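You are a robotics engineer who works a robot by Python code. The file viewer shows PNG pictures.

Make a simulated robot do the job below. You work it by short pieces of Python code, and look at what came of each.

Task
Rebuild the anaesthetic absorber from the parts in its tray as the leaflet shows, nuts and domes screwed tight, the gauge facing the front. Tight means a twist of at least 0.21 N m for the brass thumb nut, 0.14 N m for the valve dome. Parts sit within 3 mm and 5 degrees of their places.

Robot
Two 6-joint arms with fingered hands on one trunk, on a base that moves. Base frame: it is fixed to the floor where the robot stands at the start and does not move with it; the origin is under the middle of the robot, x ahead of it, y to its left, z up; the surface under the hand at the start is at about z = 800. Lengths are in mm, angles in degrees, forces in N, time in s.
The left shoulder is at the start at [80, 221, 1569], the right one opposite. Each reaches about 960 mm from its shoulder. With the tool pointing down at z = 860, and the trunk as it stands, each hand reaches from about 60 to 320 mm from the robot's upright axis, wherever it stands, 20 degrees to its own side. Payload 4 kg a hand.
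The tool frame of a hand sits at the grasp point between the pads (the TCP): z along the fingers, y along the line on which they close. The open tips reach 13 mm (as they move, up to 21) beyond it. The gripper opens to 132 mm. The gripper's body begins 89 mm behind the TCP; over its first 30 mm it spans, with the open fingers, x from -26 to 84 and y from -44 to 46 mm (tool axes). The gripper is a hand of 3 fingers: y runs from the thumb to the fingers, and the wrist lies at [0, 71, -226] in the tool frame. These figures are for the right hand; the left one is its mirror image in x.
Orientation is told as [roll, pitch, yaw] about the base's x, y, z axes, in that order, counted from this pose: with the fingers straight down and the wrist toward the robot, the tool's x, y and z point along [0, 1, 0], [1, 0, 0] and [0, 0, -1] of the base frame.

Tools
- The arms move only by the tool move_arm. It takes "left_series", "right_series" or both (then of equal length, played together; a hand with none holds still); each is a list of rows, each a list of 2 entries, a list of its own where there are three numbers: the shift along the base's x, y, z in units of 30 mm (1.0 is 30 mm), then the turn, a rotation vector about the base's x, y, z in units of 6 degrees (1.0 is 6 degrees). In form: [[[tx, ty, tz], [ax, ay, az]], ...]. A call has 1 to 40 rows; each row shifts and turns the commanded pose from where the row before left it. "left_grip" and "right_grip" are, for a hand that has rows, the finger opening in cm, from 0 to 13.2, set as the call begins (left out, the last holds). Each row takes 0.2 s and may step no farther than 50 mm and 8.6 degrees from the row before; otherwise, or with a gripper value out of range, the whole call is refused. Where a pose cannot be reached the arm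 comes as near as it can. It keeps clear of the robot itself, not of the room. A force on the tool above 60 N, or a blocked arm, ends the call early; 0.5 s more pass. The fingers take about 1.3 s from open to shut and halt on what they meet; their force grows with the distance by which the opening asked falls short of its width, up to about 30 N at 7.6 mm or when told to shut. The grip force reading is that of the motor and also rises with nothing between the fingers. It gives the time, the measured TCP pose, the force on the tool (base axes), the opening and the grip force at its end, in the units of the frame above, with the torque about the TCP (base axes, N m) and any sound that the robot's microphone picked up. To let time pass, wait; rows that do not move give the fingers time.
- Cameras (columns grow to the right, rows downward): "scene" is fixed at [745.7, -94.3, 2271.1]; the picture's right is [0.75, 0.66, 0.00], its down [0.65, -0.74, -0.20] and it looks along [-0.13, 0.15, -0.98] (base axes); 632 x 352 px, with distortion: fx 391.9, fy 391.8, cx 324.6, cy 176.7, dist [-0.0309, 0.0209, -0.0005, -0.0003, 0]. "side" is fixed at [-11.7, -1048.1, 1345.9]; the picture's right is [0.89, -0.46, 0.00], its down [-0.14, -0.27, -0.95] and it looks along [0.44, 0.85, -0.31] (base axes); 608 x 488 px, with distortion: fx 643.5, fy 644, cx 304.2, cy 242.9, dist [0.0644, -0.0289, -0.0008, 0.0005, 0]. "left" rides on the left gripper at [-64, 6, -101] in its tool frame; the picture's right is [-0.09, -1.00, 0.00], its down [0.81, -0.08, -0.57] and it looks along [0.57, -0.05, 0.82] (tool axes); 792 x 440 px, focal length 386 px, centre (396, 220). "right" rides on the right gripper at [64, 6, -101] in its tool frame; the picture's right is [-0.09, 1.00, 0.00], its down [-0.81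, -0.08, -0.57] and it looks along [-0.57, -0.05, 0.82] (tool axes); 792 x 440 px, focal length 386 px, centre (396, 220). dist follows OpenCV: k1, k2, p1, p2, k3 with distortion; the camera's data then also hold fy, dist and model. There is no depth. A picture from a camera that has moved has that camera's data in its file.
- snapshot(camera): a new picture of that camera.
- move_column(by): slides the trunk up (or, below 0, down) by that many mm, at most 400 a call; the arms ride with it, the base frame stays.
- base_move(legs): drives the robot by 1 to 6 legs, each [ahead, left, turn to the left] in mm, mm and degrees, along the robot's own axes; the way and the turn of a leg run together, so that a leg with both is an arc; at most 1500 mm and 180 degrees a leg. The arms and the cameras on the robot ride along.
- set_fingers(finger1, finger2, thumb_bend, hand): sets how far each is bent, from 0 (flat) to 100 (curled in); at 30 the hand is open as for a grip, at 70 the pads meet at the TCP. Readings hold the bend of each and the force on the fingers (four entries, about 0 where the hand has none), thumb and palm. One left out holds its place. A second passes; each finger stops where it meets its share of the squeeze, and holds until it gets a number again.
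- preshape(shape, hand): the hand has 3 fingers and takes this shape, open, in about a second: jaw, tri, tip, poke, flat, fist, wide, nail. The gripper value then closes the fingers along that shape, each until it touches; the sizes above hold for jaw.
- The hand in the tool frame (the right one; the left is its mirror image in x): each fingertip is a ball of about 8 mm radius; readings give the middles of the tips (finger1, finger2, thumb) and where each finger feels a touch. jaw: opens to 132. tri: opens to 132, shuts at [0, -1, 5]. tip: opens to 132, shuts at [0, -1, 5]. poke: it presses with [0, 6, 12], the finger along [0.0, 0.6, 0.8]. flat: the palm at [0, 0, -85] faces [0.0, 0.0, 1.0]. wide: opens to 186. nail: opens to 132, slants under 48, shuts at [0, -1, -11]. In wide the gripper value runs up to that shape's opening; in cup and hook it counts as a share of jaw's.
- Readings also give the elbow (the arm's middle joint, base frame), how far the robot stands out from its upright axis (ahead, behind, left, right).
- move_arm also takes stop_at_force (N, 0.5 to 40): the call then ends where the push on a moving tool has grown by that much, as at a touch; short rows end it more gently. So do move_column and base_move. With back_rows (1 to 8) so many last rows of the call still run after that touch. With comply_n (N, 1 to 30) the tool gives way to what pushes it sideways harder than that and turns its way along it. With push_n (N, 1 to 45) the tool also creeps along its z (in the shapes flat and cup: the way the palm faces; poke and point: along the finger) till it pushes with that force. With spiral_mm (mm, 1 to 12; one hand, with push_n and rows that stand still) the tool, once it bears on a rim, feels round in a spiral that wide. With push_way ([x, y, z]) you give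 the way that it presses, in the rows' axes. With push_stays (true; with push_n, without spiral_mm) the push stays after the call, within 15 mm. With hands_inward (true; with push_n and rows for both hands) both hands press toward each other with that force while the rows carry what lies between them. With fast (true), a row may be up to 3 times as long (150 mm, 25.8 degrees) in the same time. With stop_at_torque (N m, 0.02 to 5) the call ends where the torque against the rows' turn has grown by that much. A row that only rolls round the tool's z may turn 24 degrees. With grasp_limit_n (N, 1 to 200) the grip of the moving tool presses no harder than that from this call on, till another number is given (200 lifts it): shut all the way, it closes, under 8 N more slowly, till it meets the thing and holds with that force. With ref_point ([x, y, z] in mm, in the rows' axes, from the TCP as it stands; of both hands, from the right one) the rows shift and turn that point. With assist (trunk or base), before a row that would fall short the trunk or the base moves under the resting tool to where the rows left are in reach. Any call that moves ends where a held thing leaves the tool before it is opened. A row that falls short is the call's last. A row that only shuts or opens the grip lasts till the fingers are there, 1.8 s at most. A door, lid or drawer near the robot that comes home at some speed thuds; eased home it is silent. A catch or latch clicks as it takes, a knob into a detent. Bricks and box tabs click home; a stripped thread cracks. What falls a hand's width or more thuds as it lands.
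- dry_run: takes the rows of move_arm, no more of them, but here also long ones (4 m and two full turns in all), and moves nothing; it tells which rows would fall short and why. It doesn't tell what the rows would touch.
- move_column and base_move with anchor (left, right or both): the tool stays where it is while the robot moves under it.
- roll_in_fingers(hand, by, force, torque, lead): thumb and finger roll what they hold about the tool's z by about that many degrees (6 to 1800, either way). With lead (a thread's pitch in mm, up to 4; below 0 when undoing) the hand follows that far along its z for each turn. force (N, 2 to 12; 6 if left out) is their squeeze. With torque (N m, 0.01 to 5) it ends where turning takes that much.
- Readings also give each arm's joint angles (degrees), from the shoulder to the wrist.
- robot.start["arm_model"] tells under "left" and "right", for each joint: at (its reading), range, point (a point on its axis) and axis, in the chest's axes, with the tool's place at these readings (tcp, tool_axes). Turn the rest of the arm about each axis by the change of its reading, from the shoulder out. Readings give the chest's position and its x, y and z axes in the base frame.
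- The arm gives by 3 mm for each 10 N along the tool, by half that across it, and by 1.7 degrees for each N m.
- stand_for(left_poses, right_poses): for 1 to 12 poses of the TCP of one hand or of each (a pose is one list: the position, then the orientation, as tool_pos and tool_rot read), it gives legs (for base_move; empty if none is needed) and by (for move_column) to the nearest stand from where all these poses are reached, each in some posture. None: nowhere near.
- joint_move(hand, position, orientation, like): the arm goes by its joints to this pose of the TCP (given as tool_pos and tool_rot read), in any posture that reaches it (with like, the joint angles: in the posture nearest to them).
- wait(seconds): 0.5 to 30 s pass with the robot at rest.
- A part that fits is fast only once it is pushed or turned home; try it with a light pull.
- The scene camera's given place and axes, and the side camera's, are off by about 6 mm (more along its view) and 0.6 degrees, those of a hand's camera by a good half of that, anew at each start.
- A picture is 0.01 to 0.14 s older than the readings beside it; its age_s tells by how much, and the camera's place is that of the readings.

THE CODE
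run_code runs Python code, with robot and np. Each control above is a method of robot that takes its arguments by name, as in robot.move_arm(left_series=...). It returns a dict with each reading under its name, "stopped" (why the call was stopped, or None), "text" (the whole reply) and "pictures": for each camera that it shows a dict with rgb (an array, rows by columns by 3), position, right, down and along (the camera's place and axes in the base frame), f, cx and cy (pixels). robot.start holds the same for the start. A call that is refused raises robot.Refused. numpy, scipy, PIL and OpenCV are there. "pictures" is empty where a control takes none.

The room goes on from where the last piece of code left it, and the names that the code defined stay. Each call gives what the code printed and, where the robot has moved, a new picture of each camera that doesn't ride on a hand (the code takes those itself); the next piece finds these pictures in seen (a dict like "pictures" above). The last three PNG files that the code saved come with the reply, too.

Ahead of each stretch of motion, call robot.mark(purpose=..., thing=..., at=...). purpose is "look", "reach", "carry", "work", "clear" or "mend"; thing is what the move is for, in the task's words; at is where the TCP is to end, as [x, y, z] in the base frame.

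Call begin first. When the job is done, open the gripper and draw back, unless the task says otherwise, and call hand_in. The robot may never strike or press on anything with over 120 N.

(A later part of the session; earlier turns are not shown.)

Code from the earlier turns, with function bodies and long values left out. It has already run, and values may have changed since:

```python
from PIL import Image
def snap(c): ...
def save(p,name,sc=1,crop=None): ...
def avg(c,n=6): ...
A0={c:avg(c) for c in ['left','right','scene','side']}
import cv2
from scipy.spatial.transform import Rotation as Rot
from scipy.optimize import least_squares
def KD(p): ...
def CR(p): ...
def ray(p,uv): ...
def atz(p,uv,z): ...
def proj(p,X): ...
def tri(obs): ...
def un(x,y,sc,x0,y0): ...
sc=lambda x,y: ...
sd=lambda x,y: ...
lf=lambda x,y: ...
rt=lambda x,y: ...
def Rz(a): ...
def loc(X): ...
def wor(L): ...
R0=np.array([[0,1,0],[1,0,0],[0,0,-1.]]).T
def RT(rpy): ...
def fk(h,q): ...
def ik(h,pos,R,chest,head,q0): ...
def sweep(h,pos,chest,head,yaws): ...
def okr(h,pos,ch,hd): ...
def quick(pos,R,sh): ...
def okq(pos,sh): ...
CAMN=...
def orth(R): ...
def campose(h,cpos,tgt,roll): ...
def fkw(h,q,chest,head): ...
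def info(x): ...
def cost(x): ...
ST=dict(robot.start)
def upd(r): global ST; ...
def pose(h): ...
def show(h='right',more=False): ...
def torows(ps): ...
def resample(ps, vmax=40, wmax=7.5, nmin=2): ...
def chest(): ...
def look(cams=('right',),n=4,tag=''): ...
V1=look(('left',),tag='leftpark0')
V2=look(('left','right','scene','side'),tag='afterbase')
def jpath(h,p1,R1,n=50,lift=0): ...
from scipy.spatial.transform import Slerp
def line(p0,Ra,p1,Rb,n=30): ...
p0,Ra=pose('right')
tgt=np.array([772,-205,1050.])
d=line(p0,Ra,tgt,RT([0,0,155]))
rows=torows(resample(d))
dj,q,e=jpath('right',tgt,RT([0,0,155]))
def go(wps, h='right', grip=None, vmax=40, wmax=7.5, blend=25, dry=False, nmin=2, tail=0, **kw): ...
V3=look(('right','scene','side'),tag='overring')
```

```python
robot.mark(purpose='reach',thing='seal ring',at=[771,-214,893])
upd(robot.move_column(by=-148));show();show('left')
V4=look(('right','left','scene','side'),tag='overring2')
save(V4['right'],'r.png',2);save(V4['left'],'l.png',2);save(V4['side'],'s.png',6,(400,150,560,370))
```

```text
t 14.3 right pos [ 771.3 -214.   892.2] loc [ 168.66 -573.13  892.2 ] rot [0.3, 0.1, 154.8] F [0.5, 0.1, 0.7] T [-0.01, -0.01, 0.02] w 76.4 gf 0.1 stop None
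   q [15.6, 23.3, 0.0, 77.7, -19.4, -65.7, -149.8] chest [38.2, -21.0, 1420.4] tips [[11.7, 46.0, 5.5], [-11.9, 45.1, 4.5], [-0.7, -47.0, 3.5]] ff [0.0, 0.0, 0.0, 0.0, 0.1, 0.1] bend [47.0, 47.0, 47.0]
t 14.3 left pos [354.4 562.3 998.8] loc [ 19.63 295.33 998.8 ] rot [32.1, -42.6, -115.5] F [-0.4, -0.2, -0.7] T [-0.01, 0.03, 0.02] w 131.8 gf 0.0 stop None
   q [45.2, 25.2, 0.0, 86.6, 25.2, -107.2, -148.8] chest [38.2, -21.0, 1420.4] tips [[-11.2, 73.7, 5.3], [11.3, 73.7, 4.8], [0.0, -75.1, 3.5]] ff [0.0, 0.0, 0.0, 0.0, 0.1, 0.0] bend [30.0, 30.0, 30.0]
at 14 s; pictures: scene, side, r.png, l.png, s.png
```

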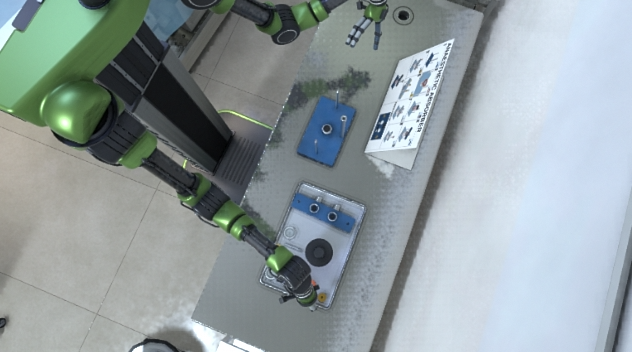

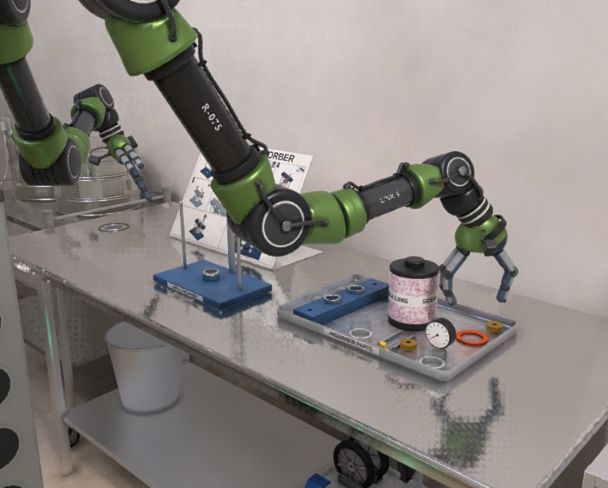

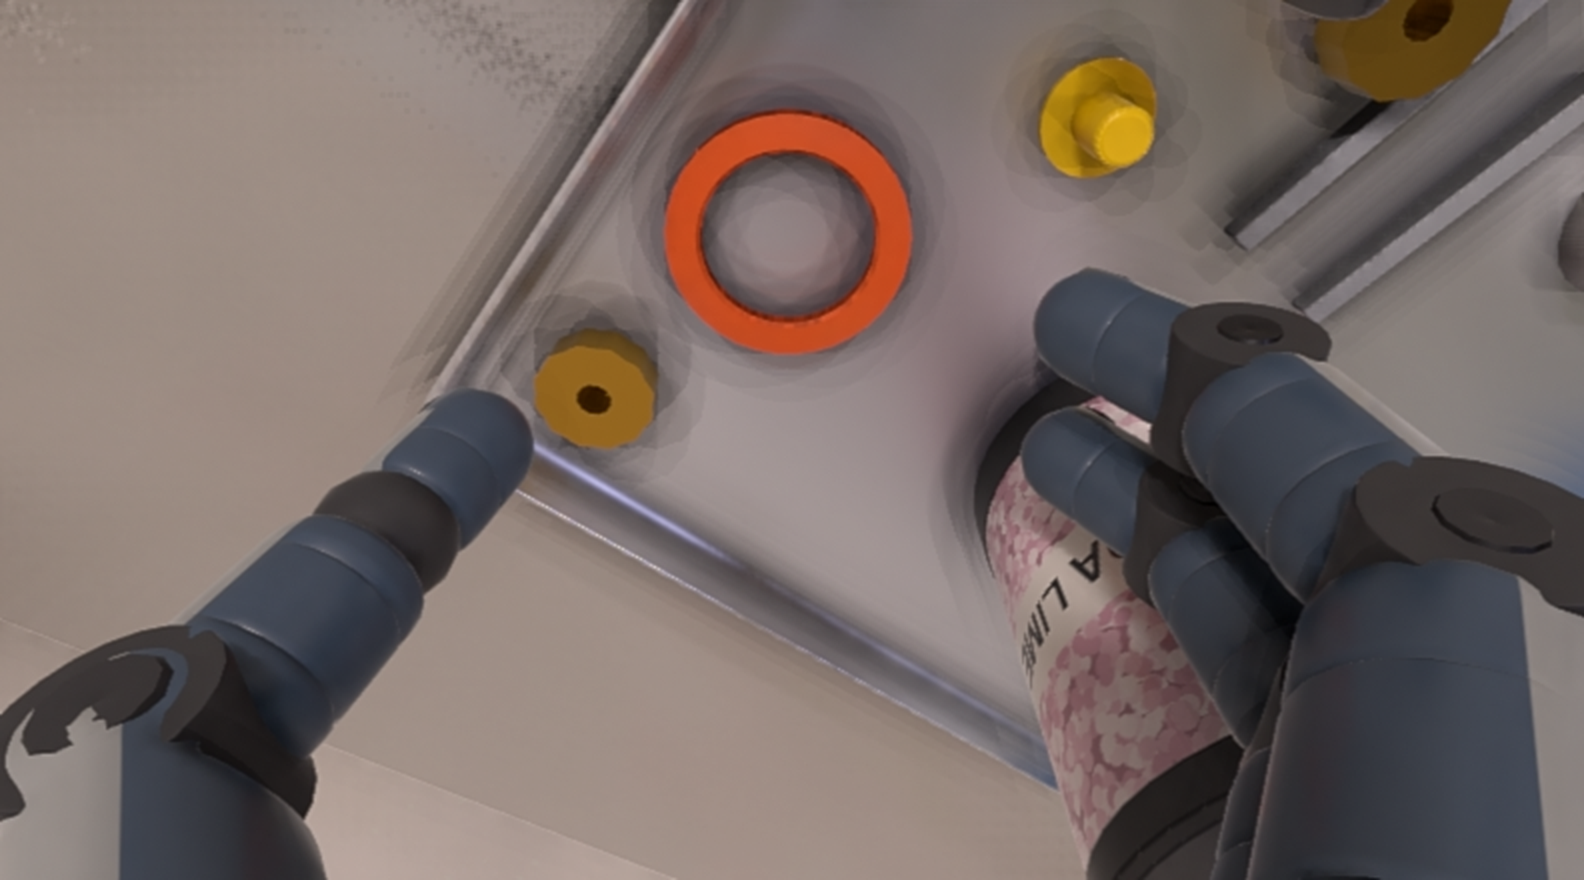

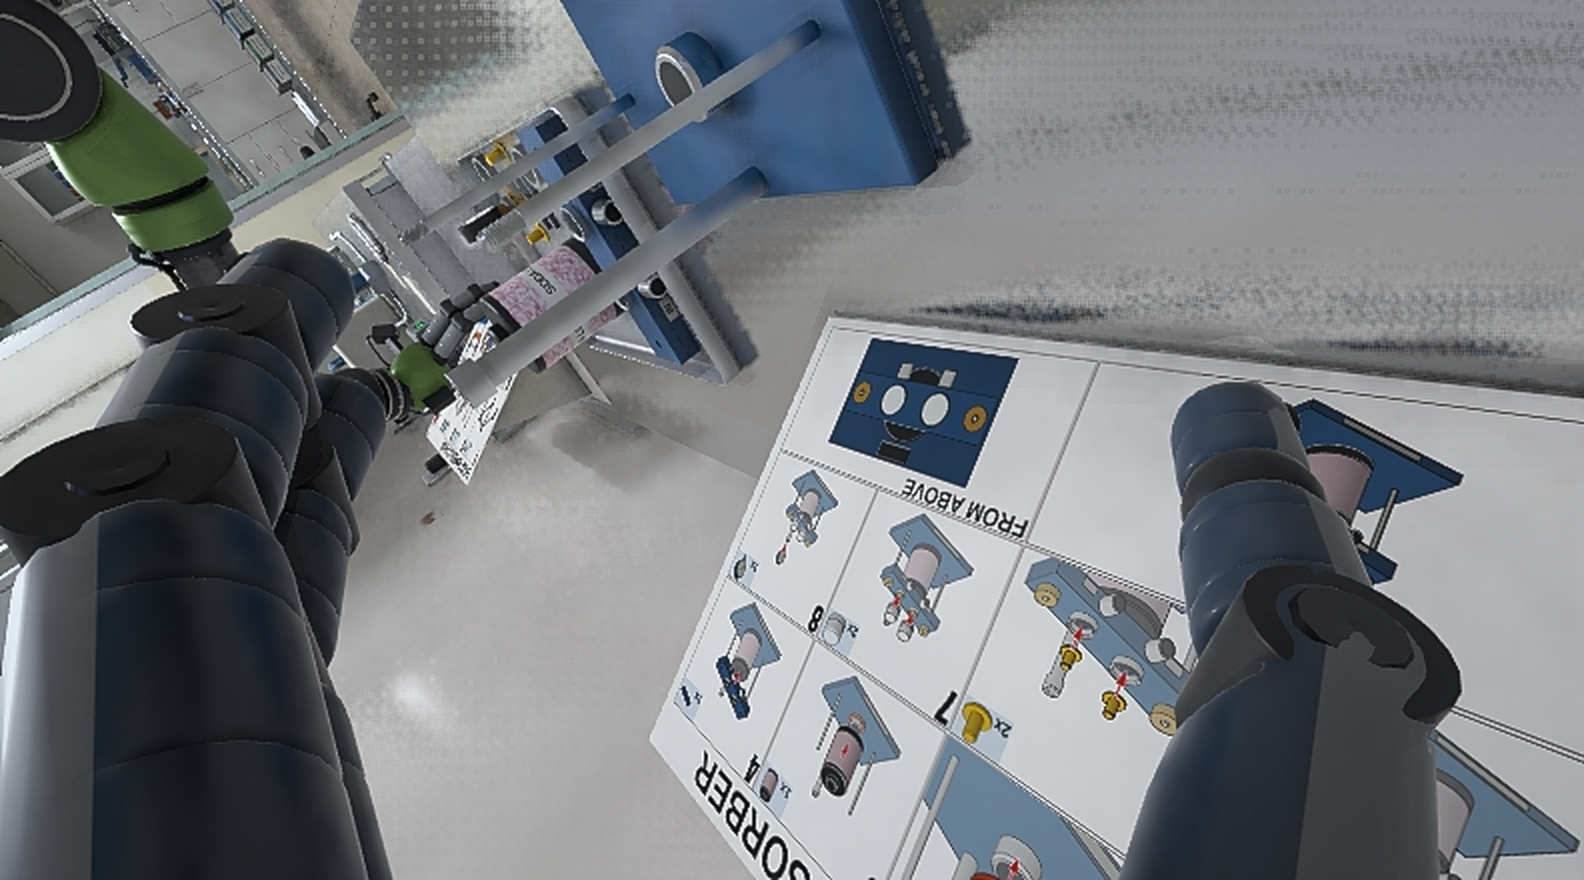

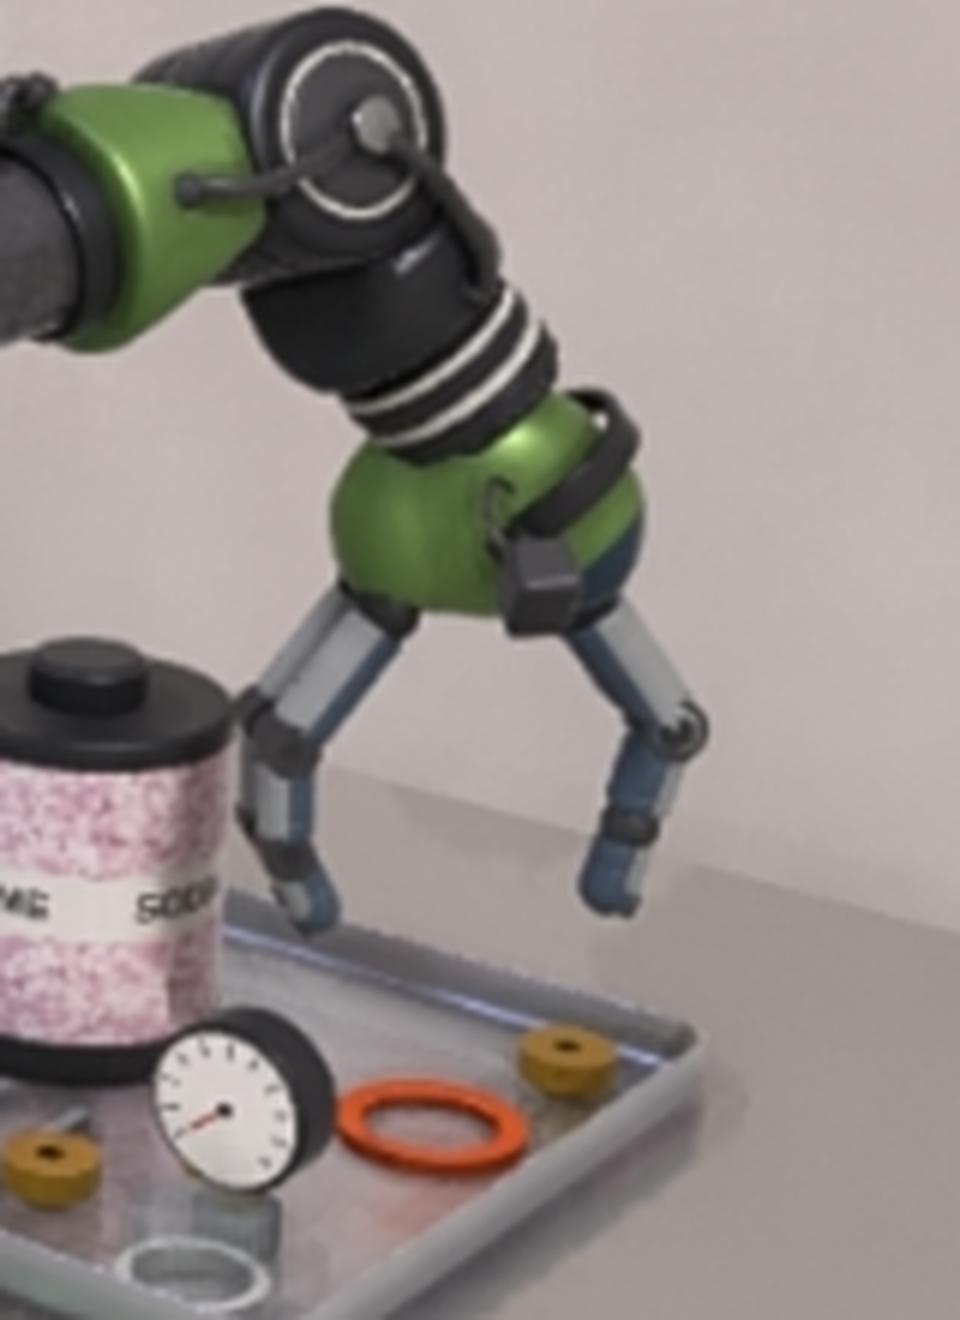

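```python
for nm,p in [('A0',A0['right']),('V2',V2['right']),('V3',V3['right']),('V4',V4['right']),('A0',A0['left']),('V1',V1['left']),('V2',V2['left']),('V4',V4['left'])]:
    t,R=p['tool'];print(nm,p['cam'],R.T@(p['position']-t),(CR(p)@R).round(4).ravel()*100)
def grid(items,name,sc=8,half=22,cols=6):
    # items: (label,pic,uv)
    from PIL import ImageDraw
    W=2*half*sc;rows=(len(items)+cols-1)//cols
    out=Image.new('RGB',(W*min(cols,len(items)),W*rows))
    for i,(lb,p,uv) in enumerate(items):
        u,v=uv
        M=np.array([[1/sc,0,u-(W/2-.5)/sc],[0,1/sc,v-(W/2-.5)/sc]])
        im=Image.fromarray(cv2.warpAffine(p['rgb'],M,(W,W),flags=cv2.INTER_CUBIC|cv2.WARP_INVERSE_MAP))
        d=ImageDraw.Draw(im);c=W/2-.5
        d.line([c-6,c,c+6,c],fill=(255,0,0));d.line([c,c-6,c,c+6],fill=(255,0,0));d.text((2,2),'%d %s'%(i,lb),fill=(0,255,0))
        out.paste(im,((i%cols)*W,(i//cols)*W))
    out.save(name)
h2=lambda x,y:(x/2-.5,y/2-.5)
OBS=[('nut2',V2['right'],h2(987,508)),('nut2',V3['right'],h2(671,211.5)),('nut2',V4['right'],h2(594,399.5)),
('nut1',V2['right'],h2(543,397.5)),('nut1',V4['right'],h2(1428,17)),('nut1',V1['left'],h2(729,215)),
('disc2',V3['right'],h2(980,36)),('disc2',V4['right'],h2(1125,136)),
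('disc1',V2['right'],h2(411,354)),('h1',V3['right'],h2(1528,278.5)),('h2',V1['left'],h2(910,314)),('h2',V2['left'],h2(767,263)),
('boss',V2['right'],h2(796,372)),('boss',V1['left'],h2(730,351)),
('post',V1['left'],h2(791,123)),('post',V2['left'],h2(692,231)),('spig',A0['left'],h2(1397,193)),('spig',V4['left'],h2(674,75)),
]
grid(OBS,'a.png',6,22,6)
```

```text
A0 right [  66.87    5.16 -102.6 ] [ -9.52  99.55  -0.24 -81.32  -7.91 -57.66 -57.42  -5.29  81.7 ]
V2 right [  64.53    6.1  -102.04] [ -9.15  99.58   0.07 -81.61  -7.46 -57.31 -57.06  -5.3   81.95]
V3 right [  63.55    7.63 -101.38] [ -9.52  99.55  -0.21 -81.39  -7.9  -57.55 -57.31  -5.31  81.78]
V4 right [  64.99    7.4  -101.87] [ -9.41  99.56  -0.12 -81.48  -7.77 -57.45 -57.2   -5.31  81.85]
A0 left [ -65.1     7.35 -100.63] [ -9.41 -99.56  -0.16  81.48  -7.61 -57.48  57.21  -5.54  81.83]
V1 left [ -63.27    4.95 -100.94] [ -9.56 -99.54  -0.11  81.54  -7.77 -57.36  57.09  -5.57  81.91]
V2 left [-64.05   4.55 -99.69] [ -9.37 -99.56  -0.08  81.46  -7.62 -57.5   57.24  -5.46  81.81]
V4 left [ -62.86    5.8  -100.81] [ -9.32 -99.56  -0.33  81.37  -7.42 -57.66  57.38  -5.64  81.7 ]
at 14 s; pictures: a.png
```

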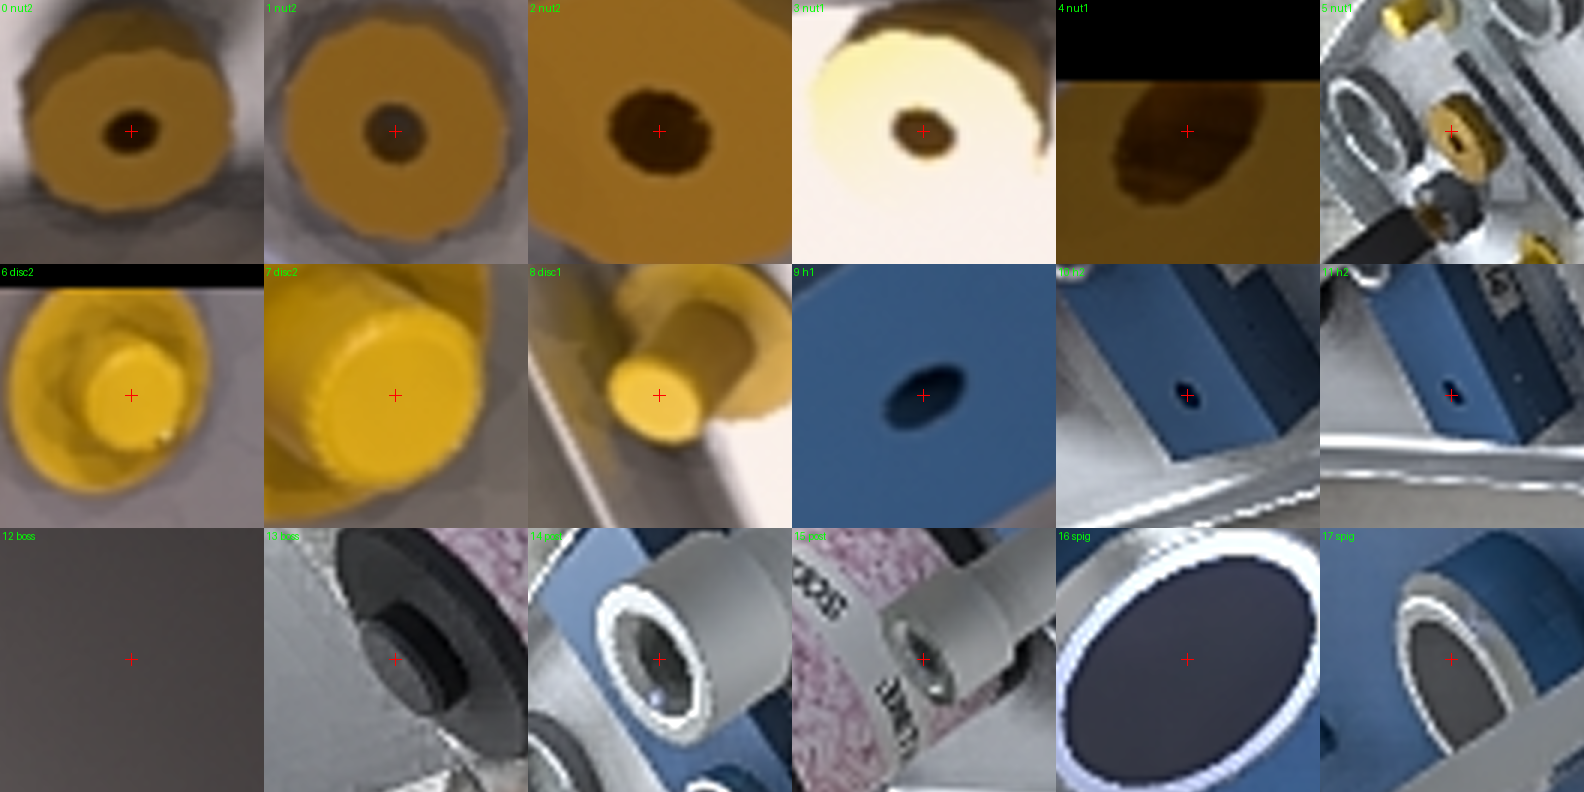

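```python
for nm,p in [('V3',V3['right']),('V4',V4['right']),('V2',V2['left']),('V4',V4['left'])]:
    print(nm,p['position'],CR(p).ravel()*100,p['tool'][0])
def toolcam(p):
    h=p['cam'];Rm=orth(np.array([[-0.094*1,0.9956*(1 if h=='right' else -1),-0.001],[0.8146*(-1 if h=='right' else 1),-0.0775,-0.575],[0.572*(-1 if h=='right' else 1),-0.054,0.818]]))
    R=CR(p).T@Rm; return p['position']-R@CAMN[h][0],R
def toolj(st,h):
    Rc=orth(np.array(st['chest axes']).T);p,R,_=fk(h,st[h+'_joint angles']);return np.array(st['chest position'])+Rc@p,Rc@R
def rpy(R): return Rot.from_matrix(R@R0.T).as_euler('xyz',degrees=True)
for nm,p in [('V2',V2['right']),('V3',V3['right']),('V4',V4['right']),('V1',V1['left']),('V2',V2['left']),('V4',V4['left'])]:
    a=toolcam(p);b=toolj(p['st'],p['cam']);print(nm,'read',p['tool'][0],rpy(p['tool'][1]),'cam',a[0],rpy(a[1]),'joints',b[0],rpy(b[1]))
r=robot.snapshot(camera='right');print(r['text']);print(r.keys())
```

```text
V3 [ 737.1 -268.2 1142.3] [-86.02  51.    -0.02  41.84  70.6   57.14  29.15  49.15 -82.07] [ 771.  -214.5 1040.6]
V4 [ 737.  -269.1  994.4] [-86.07  50.9   -0.1   41.76  70.73  57.03  29.1   49.05 -82.14] [ 771.3 -214.   892.2]
V2 [ 268.6  636.3 1186.3] [ 22.97  66.68 -70.89  63.75  44.73  62.73  73.54 -59.61 -32.24] [ 352.3  562.5 1146.2]
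V4 [ 271.3  636.2 1041. ] [ 22.91  66.77 -70.83  63.74  44.7   62.76  73.57 -59.53 -32.32] [354.4 562.3 998.8]
V2 read [710.9 -77.3 986.8] [-0.2  0.1 18.2] cam [710.82 -76.54 987.69] [-0.07  0.17 18.36] joints [707.9  -78.73 988.2 ] [ 0.01  0.   18.2 ]
V3 read [ 771.  -214.5 1040.6] [  0.3   0.1 154.8] cam [ 769.69 -213.29 1041.03] [  0.24   0.03 154.75] joints [ 766.07 -215.8  1041.85] [  0.12   0.04 154.67]
V4 read [ 771.3 -214.   892.2] [  0.3   0.1 154.8] cam [ 769.53 -214.31  893.05] [  0.32   0.07 154.81] joints [ 767.33 -215.05  894.37] [  0.15   0.12 154.71]
V1 read [ 487.4  455.8 1145.2] [  32.1  -42.5 -133.6] cam [ 488.49  456.14 1144.52] [  31.93  -42.51 -133.49] joints [ 483.73  456.02 1147.64] [  32.24  -42.33 -133.74]
V2 read [ 352.3  562.5 1146.2] [  32.2  -42.5 -115.5] cam [ 353.04  562.51 1144.38] [  32.22  -42.46 -115.51] joints [ 349.26  560.7  1147.98] [  32.39  -42.39 -115.6 ]
V4 read [354.4 562.3 998.8] [  32.1  -42.6 -115.5] cam [355.78 562.51 998.98] [  32.16  -42.41 -115.44] joints [ 350.94  561.1  1000.45] [  32.22  -42.35 -115.48]
taken
dict_keys(['stopped', 'text', 'taken', 'pictures'])
at 14 s; pictures: none, as the robot has not moved
```

```python
from scipy.ndimage import map_coordinates, gaussian_filter
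from PIL import ImageDraw
def edgefind(p,uv,nrm,rng=4):
    img=gaussian_filter(p['rgb'].astype(float),(0.6,0.6,0));ts=np.arange(-rng,rng+.01,.25)
    X=uv[:,None,:]+ts[None,:,None]*nrm[:,None,:]
    pr=np.stack([map_coordinates(img[...,k],[X[...,1],X[...,0]],order=1,mode='nearest') for k in range(3)],-1)
    g=np.linalg.norm(pr[:,4:]-pr[:,:-4],axis=2);i=g.argmax(1)
    t=ts[2:-2][i];H,W=img.shape[:2]
    ok=(uv[:,0]>3)&(uv[:,0]<W-3)&(uv[:,1]>3)&(uv[:,1]<H-3)&(g.max(1)>3)&(i>0)&(i<g.shape[1]-1)
    return uv+t[:,None]*nrm,ok
def circ(c,r,a): return np.c_[c[0]+r*np.cos(a),c[1]+r*np.sin(a),np.full(len(a),c[2])]
def atzs(p,uvs,z): return np.array([atz(p,u,z) for u in uvs])
def fitcirc(p,c,r,arc=(0,360),rngs=(5,3,2),fixr=False,n=72,vb=True):
    c=np.array(c,float);arcs=[arc] if np.ndim(arc)==1 else arc
    a=np.radians(np.concatenate([np.linspace(*x,max(6,int(n*(x[1]-x[0])/360))) for x in arcs]))
    for rg in rngs:
        uv=proj(p,circ(c,r,a));tg=proj(p,circ(c,r,a+.01))-uv;nr=np.c_[tg[:,1],-tg[:,0]];nr/=np.linalg.norm(nr,axis=1)[:,None]
        e,ok=edgefind(p,uv,nr,rg);Q=atzs(p,e[ok],c[2])[:,:2]
        s=least_squares(lambda x:np.linalg.norm(Q-x[:2],axis=1)-(r if fixr else x[2]),[c[0],c[1],r],loss='cauchy',f_scale=.25)
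        c[:2]=s.x[:2];r=r if fixr else s.x[2]
    if vb: print('  circ c',c,'loc',loc(c),'r %.2f'%r,'n',ok.sum(),'mad %.2f'%np.median(abs(s.fun)))
    return c,r,e[ok]
def fitball(p,c,r=8,arc=(0,360),rngs=(7,4,2)):
    # outline of a sphere; angle 0 = picture right, 90 = picture down
    o=np.array(p['position']);c=np.array(c,float);Rc=CR(p);a=np.radians(np.linspace(*arc,40))
    d=c-o;L=np.linalg.norm(d);d/=L;al=np.arcsin(r/L)
    for rg in rngs:
        e1=Rc[0]-d*(d@Rc[0]);e1/=np.linalg.norm(e1);e2=np.cross(d,e1)
        f=lambda al:proj(p,o+100*(np.cos(al)*d+np.sin(al)*(np.outer(np.cos(a),e1)+np.outer(np.sin(a),e2))))
        uv=f(al);nr=f(al+.001)-uv;nr/=np.linalg.norm(nr,axis=1)[:,None]
        e,ok=edgefind(p,uv,nr,rg);D=np.array([ray(p,u)[1] for u in e[ok]])
        def g(x):
            dd=d+x[0]*e1+x[1]*e2;dd/=np.linalg.norm(dd);return (np.arccos(D@dd)-x[2])*386
        s=least_squares(g,[0,0,al],loss='cauchy',f_scale=.5,x_scale=.003);d=d+s.x[0]*e1+s.x[1]*e2;d/=np.linalg.norm(d);al=s.x[2]
    return proj(p,o+100*d)[0],np.sin(al)*L,e[ok]
def draw(p,name,pts=(),lines=(),sc=2,crop=None):
    im=Image.fromarray(p['rgb']);x0=y0=0
    if crop: im=im.crop(crop);x0,y0=crop[:2]
    im=im.resize((int(im.width*sc),int(im.height*sc)),Image.BICUBIC);d=ImageDraw.Draw(im)
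    T=lambda u:((u[0]-x0+.5)*sc,(u[1]-y0+.5)*sc)
    for P in pts:
        for u in np.atleast_2d(P): x,y=T(u);d.ellipse([x-1.2,y-1.2,x+1.2,y+1.2],fill=(0,255,0))
    for P in lines: d.line([T(u) for u in P],fill=(255,0,255))
    if name: im.save(name)
    return im
BALL=[]
for p,nm in [(V2['right'],'a.png'),(V4['right'],'b.png')]:
    t,R=toolcam(p);E=[]
    for i,arc in enumerate([(130,290),(130,280),(250,400)]):
        c=t+R@p['tips'][i];uv,r,e=fitball(p,c,8,arc);print(p['tips'][i],proj(p,c)[0],uv,r);E+=[e,uv,proj(p,c)];BALL.append((p,i,uv))
    draw(p,nm,E,sc=2.5,crop=(90,100,720,300))
```

```text
[12.1 73.3  4.9] [641.88 138.47] [648.06 155.06] 8.475918000574355
[-12.5  74.2   4.4] [625.19 209.13] [641.81 223.48] 12.168661144951356
[ -0.2 -75.4   3.4] [167.03 215.7 ] [167.78 209.34] 9.002286745078909
[11.7 46.   5.5] [546.05 147.06] [545.25 162.89] 8.31655104059344
[-11.9  45.1   4.5] [535.1  214.41] [534.35 213.86] 8.121120419562299
[ -0.7 -47.    3.5] [252.11 209.96] [235.02 216.55] 11.760986026834885
at 14 s; pictures: a.png, b.png
```

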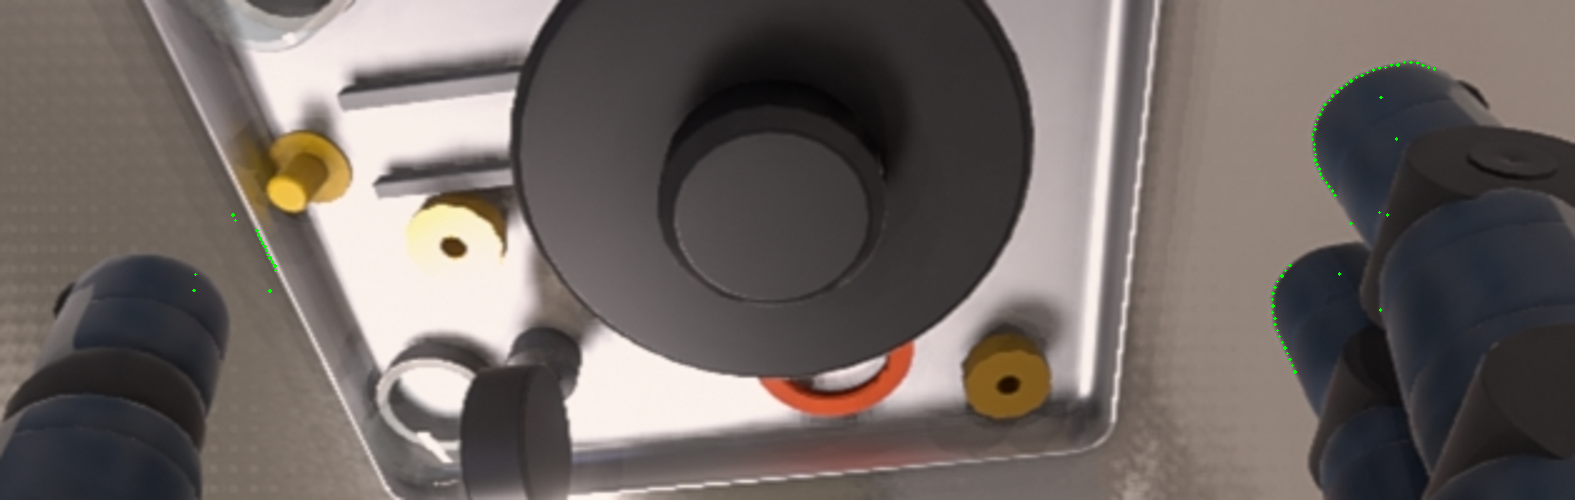

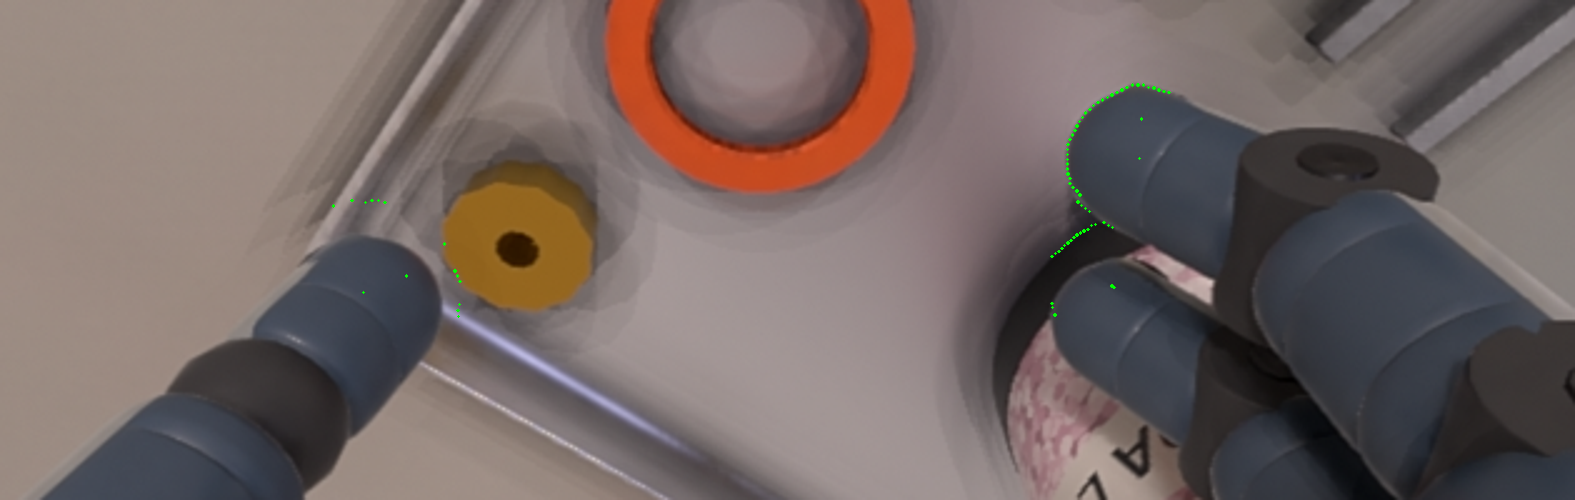

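```python
def cobs(name,p,uv0,z,r,arc=(0,360),rngs=(5,3,2)):
    c=atz(p,uv0,z);c,r,e=fitcirc(p,c,r,arc,rngs);return (name,p,proj(p,c)[0]),e
O=[];E={}
def addc(name,p,xy,z,r,**k):
    print(name,end='');o,e=cobs(name,p,h2(*xy),z,r,**k);O.append(o+(.4,));E.setdefault(id(p),[]).append(e)
def addp(name,p,xy,s=.6): O.append((name,p,h2(*xy),s))
addc('nut2',V2['right'],(987,508),816,3.7,rngs=(2,2));addc('nut2',V3['right'],(671,211.5),816,3.7,rngs=(2,2));addc('nut2',V4['right'],(594,399.5),816,3.7,rngs=(2,2))
addc('nut1',V2['right'],(543,397.5),816,3.7,rngs=(2,2));addc('nut1',V4['right'],(1428,17),816,3.7,rngs=(3,2));addp('nut1',V1['left'],(730.7,219))
addc('disc2',V3['right'],(981,36.5),822,6,rngs=(2,2));addc('disc2',V4['right'],(1125,137),822,6,rngs=(3,2))
addp('disc1',V2['right'],(409.5,356));addp('h1',V3['right'],(1528.5,279.3));addp('h2',V1['left'],(910,314));addp('h2',V2['left'],(767.5,262.3))
addc('boss',V2['right'],(796,372),934,17,rngs=(3,2));addp('boss',V1['left'],(729.5,354),1)
addc('ring',V3['right'],(791,106),808,28);addc('ring',V4['right'],(789,227),808,28)
addp('post',V1['left'],(788.7,124.5));addp('post',V2['left'],(691.7,231.5))
addc('spig',A0['left'],(1397,193),835,12.5);addc('spig',V4['left'],(674,80),835,12.5,rngs=(2,1.5))
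addp('rodLf',A0['left'],(1327,402),1.5);addp('rodLf',V4['left'],(811,30),1.5)
addp('baseBL',A0['left'],(1160,467),1);addp('baseBL',V4['left'],(919,185),1)
addp('leafBR',A0['left'],(912,213),1);addp('leafBR',V4['left'],(833,317),1);addp('leafBR',V2['left'],(968,200),1);addp('leafBR',V1['left'],(1180,117),1)
addp('leafTR',V4['left'],(650,739),1);addp('leafTR',V2['left'],(811,582),1);addp('leafTR',V1['left'],(1033,684),1)
for k,n in [('spigot','spig'),('post top','post'),('head h1','h1'),('head h2','h2'),('can top','boss'),('nut1','nut1'),('nut2','nut2'),('ring','ring'),('disc1','disc1'),('rodL foot','rodLf'),('base BL','baseBL'),('seat1','seat1'),('seat2','seat2'),('rodR top','rodR')]:
    for p,uv in pts_.get(k,[]) if False else []: pass
FX={'spig':[sc(462,292),sd(325,605)],'post':[sc(562,230),sd(397,281)],'h1':[sc(293,728),sd(720,760)],'h2':[sc(587,861),sd(979,657)],'boss':[sc(414,1035),sd(1143,556)],
'nut1':[sc(212,1072),sd(1113,888)],'nut2':[sc(432,1303),sd(1459,817)],'ring':[sc(350,1242),sd(1368,866)],'disc1':[sc(167,1004),sd(1012,891)],'disc2':[sc(272,1148)],'rodLf':[sd(221,595)],'baseBL':[sd(293,560)],'leafBR':[sd(570,597)]}
A0['scene']['cam']='scene';A0['side']['cam']='side'
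for k,v in FX.items():
    for p,uv in v: O.append((k,p,uv,.5))
def toolavg(p):
    a=toolcam(p);b=p['tool'];return (a[0]+b[0])/2,Rot.from_matrix([a[1],b[1]]).mean().as_matrix()
def RmN(h): return orth(np.array([[-0.094*1,0.9956*(1 if h=='right' else -1),-0.001],[0.8146*(-1 if h=='right' else 1),-0.0775,-0.575],[0.572*(-1 if h=='right' else 1),-0.054,0.818]]))
CAL={c:np.zeros(6) for c in('left','right','scene','side')}
rv=lambda v:Rot.from_rotvec(np.radians(v)).as_matrix()
def cal(p,C=None,dv=None,tool=None):
    C=C or CAL;h=p['cam'];q=dict(p);x=C[h]
    if h in('left','right'):
        if 'tavg' not in p: p['tavg']=toolavg(p)
        t,R=tool or p['tavg']
        if dv is not None: t=t+dv[:3];R=rv(dv[3:])@R
        q['position']=t+R@(CAMN[h][0]+x[:3]);Rc=RmN(h)@rv(x[3:]).T@R.T;q['T']=(t,R)
    else:
        q['position']=p['position']+x[:3];Rc=CR(p)@rv(x[3:]).T
    q['right'],q['down'],q['along']=Rc;return q
def BA(O,extra=None,vb=True):
    names=sorted({o[0] for o in O});views={id(o[1]):o[1] for o in O};hv=[k for k,p in views.items() if p['cam'] in('left','right')]
    X0=[tri([(cal(o[1]),o[2]) for o in O if o[0]==n])[0] for n in names]
    cams=list(CAL);x0=np.r_[np.concatenate([CAL[c] for c in cams]),np.zeros(6*len(hv)),np.ravel(X0)]
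    def unpack(x):
        C={c:x[6*i:6*i+6] for i,c in enumerate(cams)};D={k:x[24+6*i:30+6*i] for i,k in enumerate(hv)}
        return C,D,dict(zip(names,x[24+6*len(hv):].reshape(-1,3)))
    by={k:[o for o in O if id(o[1])==k] for k in views}
    def f(x):
        C,D,X=unpack(x);r=[]
        for k,p in views.items():
            q=cal(p,C,D.get(k));os_=by[k]
            r.append(((proj(q,[X[o[0]] for o in os_])-[o[2] for o in os_])/np.array([o[3] for o in os_])[:,None]).ravel())
        for c in cams: r.append(C[c]/(np.array([3,3,3,.35,.35,.35]) if c in('left','right') else np.array([6,6,8,.6,.6,.6])))
        for k in hv: r.append(D[k]/[.6,.6,.6,.08,.08,.08])
        if extra: r.append(extra(C,X))
        return np.concatenate(r)
    s=least_squares(f,x0,loss='soft_l1',max_nfev=25);C,D,X=unpack(s.x)
    sg=np.sqrt(np.diag(np.linalg.inv(s.jac.T@s.jac)))
    for i,c in enumerate(cams): CAL[c]=C[c];print(c,C[c],'+-',sg[6*i:6*i+6])
    if vb:
        for n in names: print(n,X[n],loc(X[n]),[ (o[1]['cam'][:2],round(float(np.linalg.norm(proj(cal(o[1],C,D.get(id(o[1]))),X[n])[0]-o[2])),1)) for o in O if o[0]==n])
    return X,D
X,D=BA(O)
for p in (V2['right'],V4['right']):
    q=cal(p);t,R=q['T'];print(proj(q,[t+R@x for x in p['tips']]).ravel())
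```

```text
nut2  circ c [ 834.5 -217.9  816. ] loc [ 227.35 -596.88  816.  ] r 4.16 n 72 mad 0.04
nut2  circ c [ 837.25 -201.82  816.  ] loc [ 235.06 -582.51  816.  ] r 4.31 n 72 mad 0.17
nut2  circ c [ 839.83 -201.68  816.  ] loc [ 237.55 -583.19  816.  ] r 4.50 n 72 mad 0.06
nut1  circ c [ 632.81 -203.2   816.  ] loc [  40.75 -518.94  816.  ] r 4.07 n 72 mad 0.17
nut1  circ c [ 635.44 -187.33  816.  ] loc [  48.28 -504.74  816.  ] r 4.55 n 45 mad 0.07
disc2  circ c [ 697.92 -197.81  822.  ] loc [ 104.21 -534.5   822.  ] r 5.86 n 72 mad 0.16
disc2  circ c [ 696.88 -197.96  822.  ] loc [ 103.17 -534.31  822.  ] r 6.07 n 70 mad 0.11
boss  circ c [ 717.5  -102.16  934.  ] loc [ 153.12 -450.    934.  ] r 17.88 n 71 mad 0.09
ring  circ c [ 773.2  -209.28  808.  ] loc [ 171.96 -569.26  808.  ] r 30.15 n 72 mad 0.16
ring  circ c [ 773.73 -209.79  808.  ] loc [ 172.29 -569.91  808.  ] r 30.75 n 72 mad 0.12
spig  circ c [427.2  278.47 835.  ] loc [ -1.39   3.07 835.  ] r 14.13 n 72 mad 0.15
spig  circ c [434.03 266.79 835.  ] loc [  1.38 -10.18 835.  ] r 12.99 n 44 mad 0.33
left [-2.45 -3.26 -1.56 -0.21 -0.25  0.61] +- [2.02 1.85 2.92 0.23 0.2  0.26]
right [-0.67  3.91  6.94  0.02  0.49 -0.1 ] +- [1.27 1.4  3.06 0.2  0.26 0.25]
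scene [ 0.95 -0.06  6.09  0.06  0.08  0.01] +- [5.41 5.37 5.88 0.21 0.22 0.22]
side [-0.74  0.73  1.5   0.12  0.08 -0.04] +- [4.89 3.43 5.98 0.22 0.24 0.18]
baseBL [457.34 419.09 817.76] [ 71.81 126.86 817.76] [('le', 2.1), ('le', 3.2), ('si', 0.2)]
boss [718.84 -94.57 936.21] [ 156.8  -443.23  936.21] [('ri', 0.0), ('le', 0.8), ('sc', 0.2), ('si', 0.4)]
disc1 [ 590.21 -180.75  825.19] [   7.48 -484.14  825.19] [('ri', 0.1), ('sc', 0.4), ('si', 0.1)]
disc2 [ 696.   -201.12  824.81] [ 101.34 -537.03  824.81] [('ri', 0.2), ('ri', 0.1), ('sc', 0.1)]
h1 [535.74  -3.46 831.23] [  12.07 -298.73  831.23] [('ri', 0.2), ('sc', 0.0), ('si', 0.3)]
h2 [727.34  55.12 830.78] [ 212.37 -303.97  830.78] [('le', 0.4), ('le', 0.0), ('sc', 0.3), ('si', 0.2)]
leafBR [595.72 308.24 805.16] [167.86 -22.17 805.16] [('le', 0.4), ('le', 2.8), ('le', 0.7), ('le', 0.2), ('si', 0.2)]
leafTR [ 734.41  361.39 1065.28] [ 316.24  -15.77 1065.28] [('le', 0.4), ('le', 0.8), ('le', 0.1)]
nut1 [ 638.57 -191.62  820.11] [  49.89 -509.79  820.11] [('ri', 0.1), ('ri', 0.0), ('le', 0.7), ('sc', 0.1), ('si', 0.3)]
nut2 [ 829.9  -205.03  820.39] [ 227.08 -583.22  820.39] [('ri', 0.1), ('ri', 0.1), ('ri', 0.1), ('sc', 0.4), ('si', 0.1)]
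post [ 487.43  296.96 1017.84] [  61.59    1.5  1017.84] [('le', 0.3), ('le', 0.7), ('sc', 0.5), ('si', 0.1)]
ring [ 768.5  -212.2   811.42] [ 166.58 -570.54  811.42] [('ri', 0.1), ('ri', 0.1), ('sc', 0.1), ('si', 0.1)]
rodLf [396.59 372.8  820.82] [ -0.5  102.24 820.82] [('le', 1.1), ('le', 1.1), ('si', 0.4)]
spig [426.88 277.13 838.36] [ -2.12   1.9  838.36] [('le', 0.3), ('le', 2.0), ('sc', 0.5), ('si', 0.9)]
[640.79 151.48 623.62 224.4  143.16 230.24]
[540.01 160.11 529.23 229.61 232.24 224.53]
at 14 s; pictures: none, as the robot has not moved
```

```python
BALL=[];ims=[]
for p in (V2['right'],V3['right']):
    q=cal(p);t,R=q['T'];E_=[]
    for i,arc in enumerate([(150,270),(150,260),(270,380)]):
        c=t+R@(p['tips'][i]+[0,2,0]);uv,r,e=fitball(q,c,8,arc,(5,3,2));print(p['tips'][i],proj(q,t+R@p['tips'][i])[0],uv,round(r,2));E_+=[e,uv];BALL.append((p,i,uv))
    ims.append(draw(p,None,E_,sc=2.5,crop=(90,100,720,300)))
def stack(ims,name,hor=False):
    if hor: o=Image.new('RGB',(sum(i.width for i in ims),max(i.height for i in ims)))
    else: o=Image.new('RGB',(max(i.width for i in ims),sum(i.height for i in ims)))
    k=0
    for i in ims: o.paste(i,(k,0) if hor else (0,k));k+=i.width if hor else i.height
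    o.save(name)
stack(ims,'a.png')
```

```text
[12.1 73.3  4.9] [640.79 151.48] [647.6 154.6] 7.92
[-12.5  74.2   4.4] [623.62 224.4 ] [626.78 222.58] 7.9
[ -0.2 -75.4   3.4] [143.16 230.24] [147.39 230.84] 9.19
[11.7 46.   5.5] [540.01 160.11] [546.77 163.8 ] 8.35
[-11.9  45.1   4.5] [529.23 229.61] [536.24 228.87] 8.11
[ -0.7 -47.    3.5] [232.24 224.53] [236.25 222.96] 8.85
at 14 s; pictures: a.png
```

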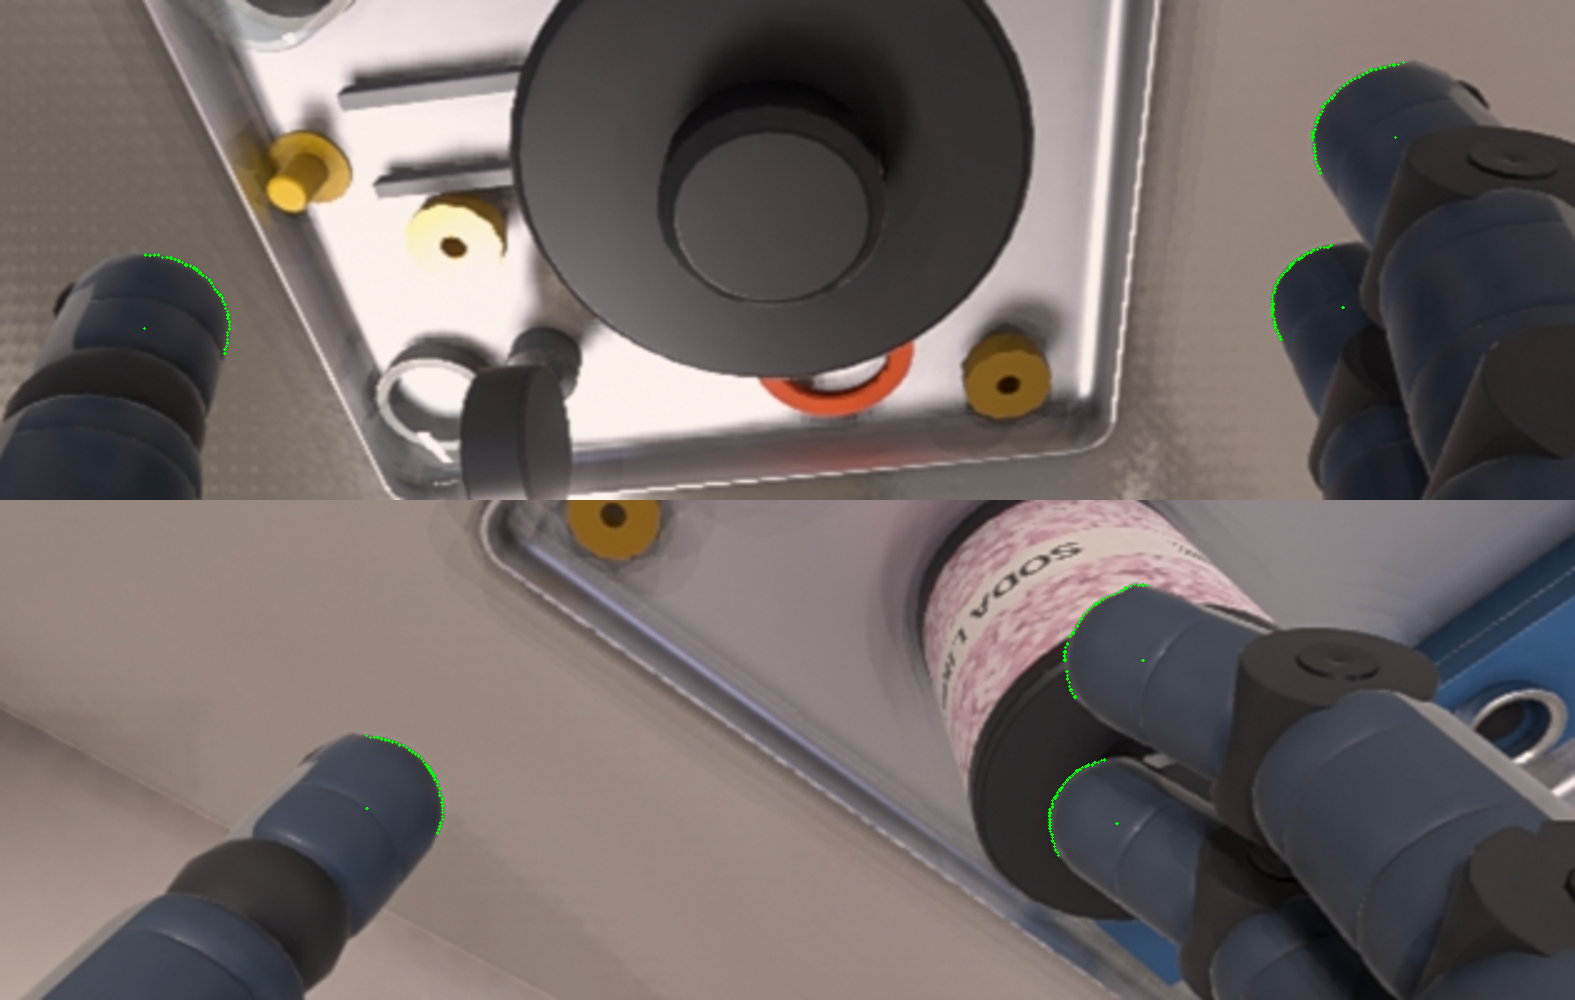

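```python
p=V4['left'];q=cal(p);t,R=q['T'];E_=[]
for i,arc in enumerate([(270,390),(280,390),(160,270)]):
    c=t+R@(p['tips'][i]);uv,r,e=fitball(q,c,8 if i<2 else 9,arc,(8,5,3,2));print(p['tips'][i],proj(q,c)[0],uv,round(r,2));E_+=[e,uv]
    if abs(r-(8 if i<2 else 9))<.8: BALL.append((p,i,uv))
def ballres(C,X):
    r=[]
    for p,i,uv in BALL:
        h=p['cam'];x=C[h];c=RmN(h)@rv(x[3:]).T@(p['tips'][i]-CAMN[h][0]-x[:3]);r+=list((c[:2]/c[2]*386+[396,220]-uv)/1.7)
    return np.array(r)
X,D=BA(O,ballres);print(ballres(CAL,X))
def ortho(q,z,u0,u1,v0,v1,s=5,name=None,gridmm=10):
    # u up, v to the left
    H=int((u1-u0)*s);W=int((v1-v0)*s)
    uu,vv=np.meshgrid(u1-(np.arange(H)+.5)/s,v1-(np.arange(W)+.5)/s,indexing='ij')
    P=wor(np.c_[uu.ravel(),vv.ravel(),np.full(uu.size,z)])
    if 'dist' in q: m=proj(q,P)
    else:
        c=(P-q['position'])@CR(q).T;m=c[:,:2]/np.maximum(c[:,2:],1)*q['f']+[q['cx'],q['cy']]
    m=m.reshape(H,W,2).astype(np.float32)
    im=Image.fromarray(cv2.remap(q['rgb'],m[...,0],m[...,1],cv2.INTER_CUBIC));d=ImageDraw.Draw(im)
    for u in np.arange(np.ceil(u0/gridmm)*gridmm,u1,gridmm):
        d.text((1,(u1-u)*s-5),'%d'%u,fill=(0,255,0))
        for v in np.arange(np.ceil(v0/gridmm)*gridmm,v1,gridmm): d.point([((v1-v)*s,(u1-u)*s),((v1-v)*s-1,(u1-u)*s)],fill=(0,255,0))
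    for v in np.arange(np.ceil(v0/gridmm)*gridmm,v1,gridmm): d.text(((v1-v)*s-10,1),'%d'%v,fill=(0,255,0))
    if name: im.save(name)
    return im
q4=cal(V4['right'],dv=D[id(V4['right'])])
zr=X['ring'][2]
fitcirc(q4,X['ring'],29);fitcirc(q4,X['ring'],20.3,arc=(200,330),rngs=(3,2))
ortho(q4,zr,70,260,-640,-470,6,'a.png')
ortho(cal(V2['right']),X['nut1'][2],-40,260,-640,-370,4,'b.png')
```

```text
[-11.2  73.7   5.3] [148.06 149.24] [155.4 149.5] 8.18
[11.3 73.7  4.8] [166.23 211.88] [174.82 200.55] 5.92
[  0.  -75.1   3.5] [613.38 217.75] [615.55 218.03] 9.15
left [-2.99 -1.35 -2.62 -0.03 -0.25  0.54] +- [0.55 0.63 0.63 0.13 0.13 0.19]
right [-0.46  1.82  7.19 -0.13  0.49 -0.29] +- [0.58 0.53 0.48 0.15 0.21 0.2 ]
scene [ 1.25  0.18 12.36  0.04  0.07  0.11] +- [5.44 5.35 4.8  0.21 0.22 0.2 ]
side [-2.88 -3.58  2.17  0.15  0.09 -0.04] +- [4.95 3.1  5.49 0.19 0.23 0.18]
baseBL [456.33 419.3  817.81] [ 70.91 127.38 817.81] [('le', 1.7), ('le', 3.6), ('si', 0.2)]
boss [718.78 -94.96 935.66] [ 156.62 -443.58  935.66] [('ri', 0.0), ('le', 0.6), ('sc', 0.2), ('si', 0.6)]
disc1 [ 590.41 -181.51  824.19] [   7.43 -484.93  824.19] [('ri', 0.1), ('sc', 0.3), ('si', 0.1)]
disc2 [ 696.7  -201.77  823.51] [ 101.79 -537.86  823.51] [('ri', 0.2), ('ri', 0.1), ('sc', 0.1)]
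h1 [535.17  -3.69 830.41] [  11.46 -298.77  830.41] [('ri', 0.1), ('sc', 0.0), ('si', 0.2)]
h2 [727.75  55.38 829.97] [ 212.83 -303.85  829.97] [('le', 0.4), ('le', 0.0), ('sc', 0.3), ('si', 0.2)]
leafBR [595.68 308.5  804.44] [167.9  -21.91 804.44] [('le', 0.7), ('le', 2.6), ('le', 0.7), ('le', 0.4), ('si', 0.4)]
leafTR [ 734.37  361.62 1065.83] [ 316.28  -15.54 1065.83] [('le', 0.2), ('le', 0.9), ('le', 0.3)]
nut1 [ 638.9  -192.41  819.  ] [  49.95 -510.65  819.  ] [('ri', 0.1), ('ri', 0.0), ('le', 0.9), ('sc', 0.1), ('si', 0.4)]
nut2 [ 831.   -205.47  819.38] [ 227.98 -583.99  819.38] [('ri', 0.1), ('ri', 0.1), ('ri', 0.1), ('sc', 0.3), ('si', 0.1)]
post [ 486.63  297.24 1018.46] [  60.92    2.02 1018.46] [('le', 0.4), ('le', 0.8), ('sc', 0.4), ('si', 0.3)]
ring [ 769.57 -212.71  810.01] [ 167.42 -571.36  810.01] [('ri', 0.0), ('ri', 0.0), ('sc', 0.0), ('si', 0.1)]
rodLf [395.48 372.89 821.01] [ -1.52 102.68 821.01] [('le', 1.1), ('le', 1.4), ('si', 0.5)]
spig [425.67 276.87 838.01] [ -3.36   2.04 838.01] [('le', 0.3), ('le', 1.3), ('sc', 0.6), ('si', 1.0)]
[-0.51 -1.24  1.11  1.58 -0.04 -0.16 -0.43 -1.69 -1.09  0.88  0.44  1.16 -0.27  0.24 -0.27 -0.34]
  circ c [ 769.53 -212.71  810.01] loc [ 167.39 -571.35  810.01] r 29.10 n 72 mad 0.11
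  circ c [ 769.15 -212.26  810.01] loc [ 167.17 -570.8   810.01] r 21.46 n 12 mad 0.05
at 14 s; pictures: a.png, b.png
```

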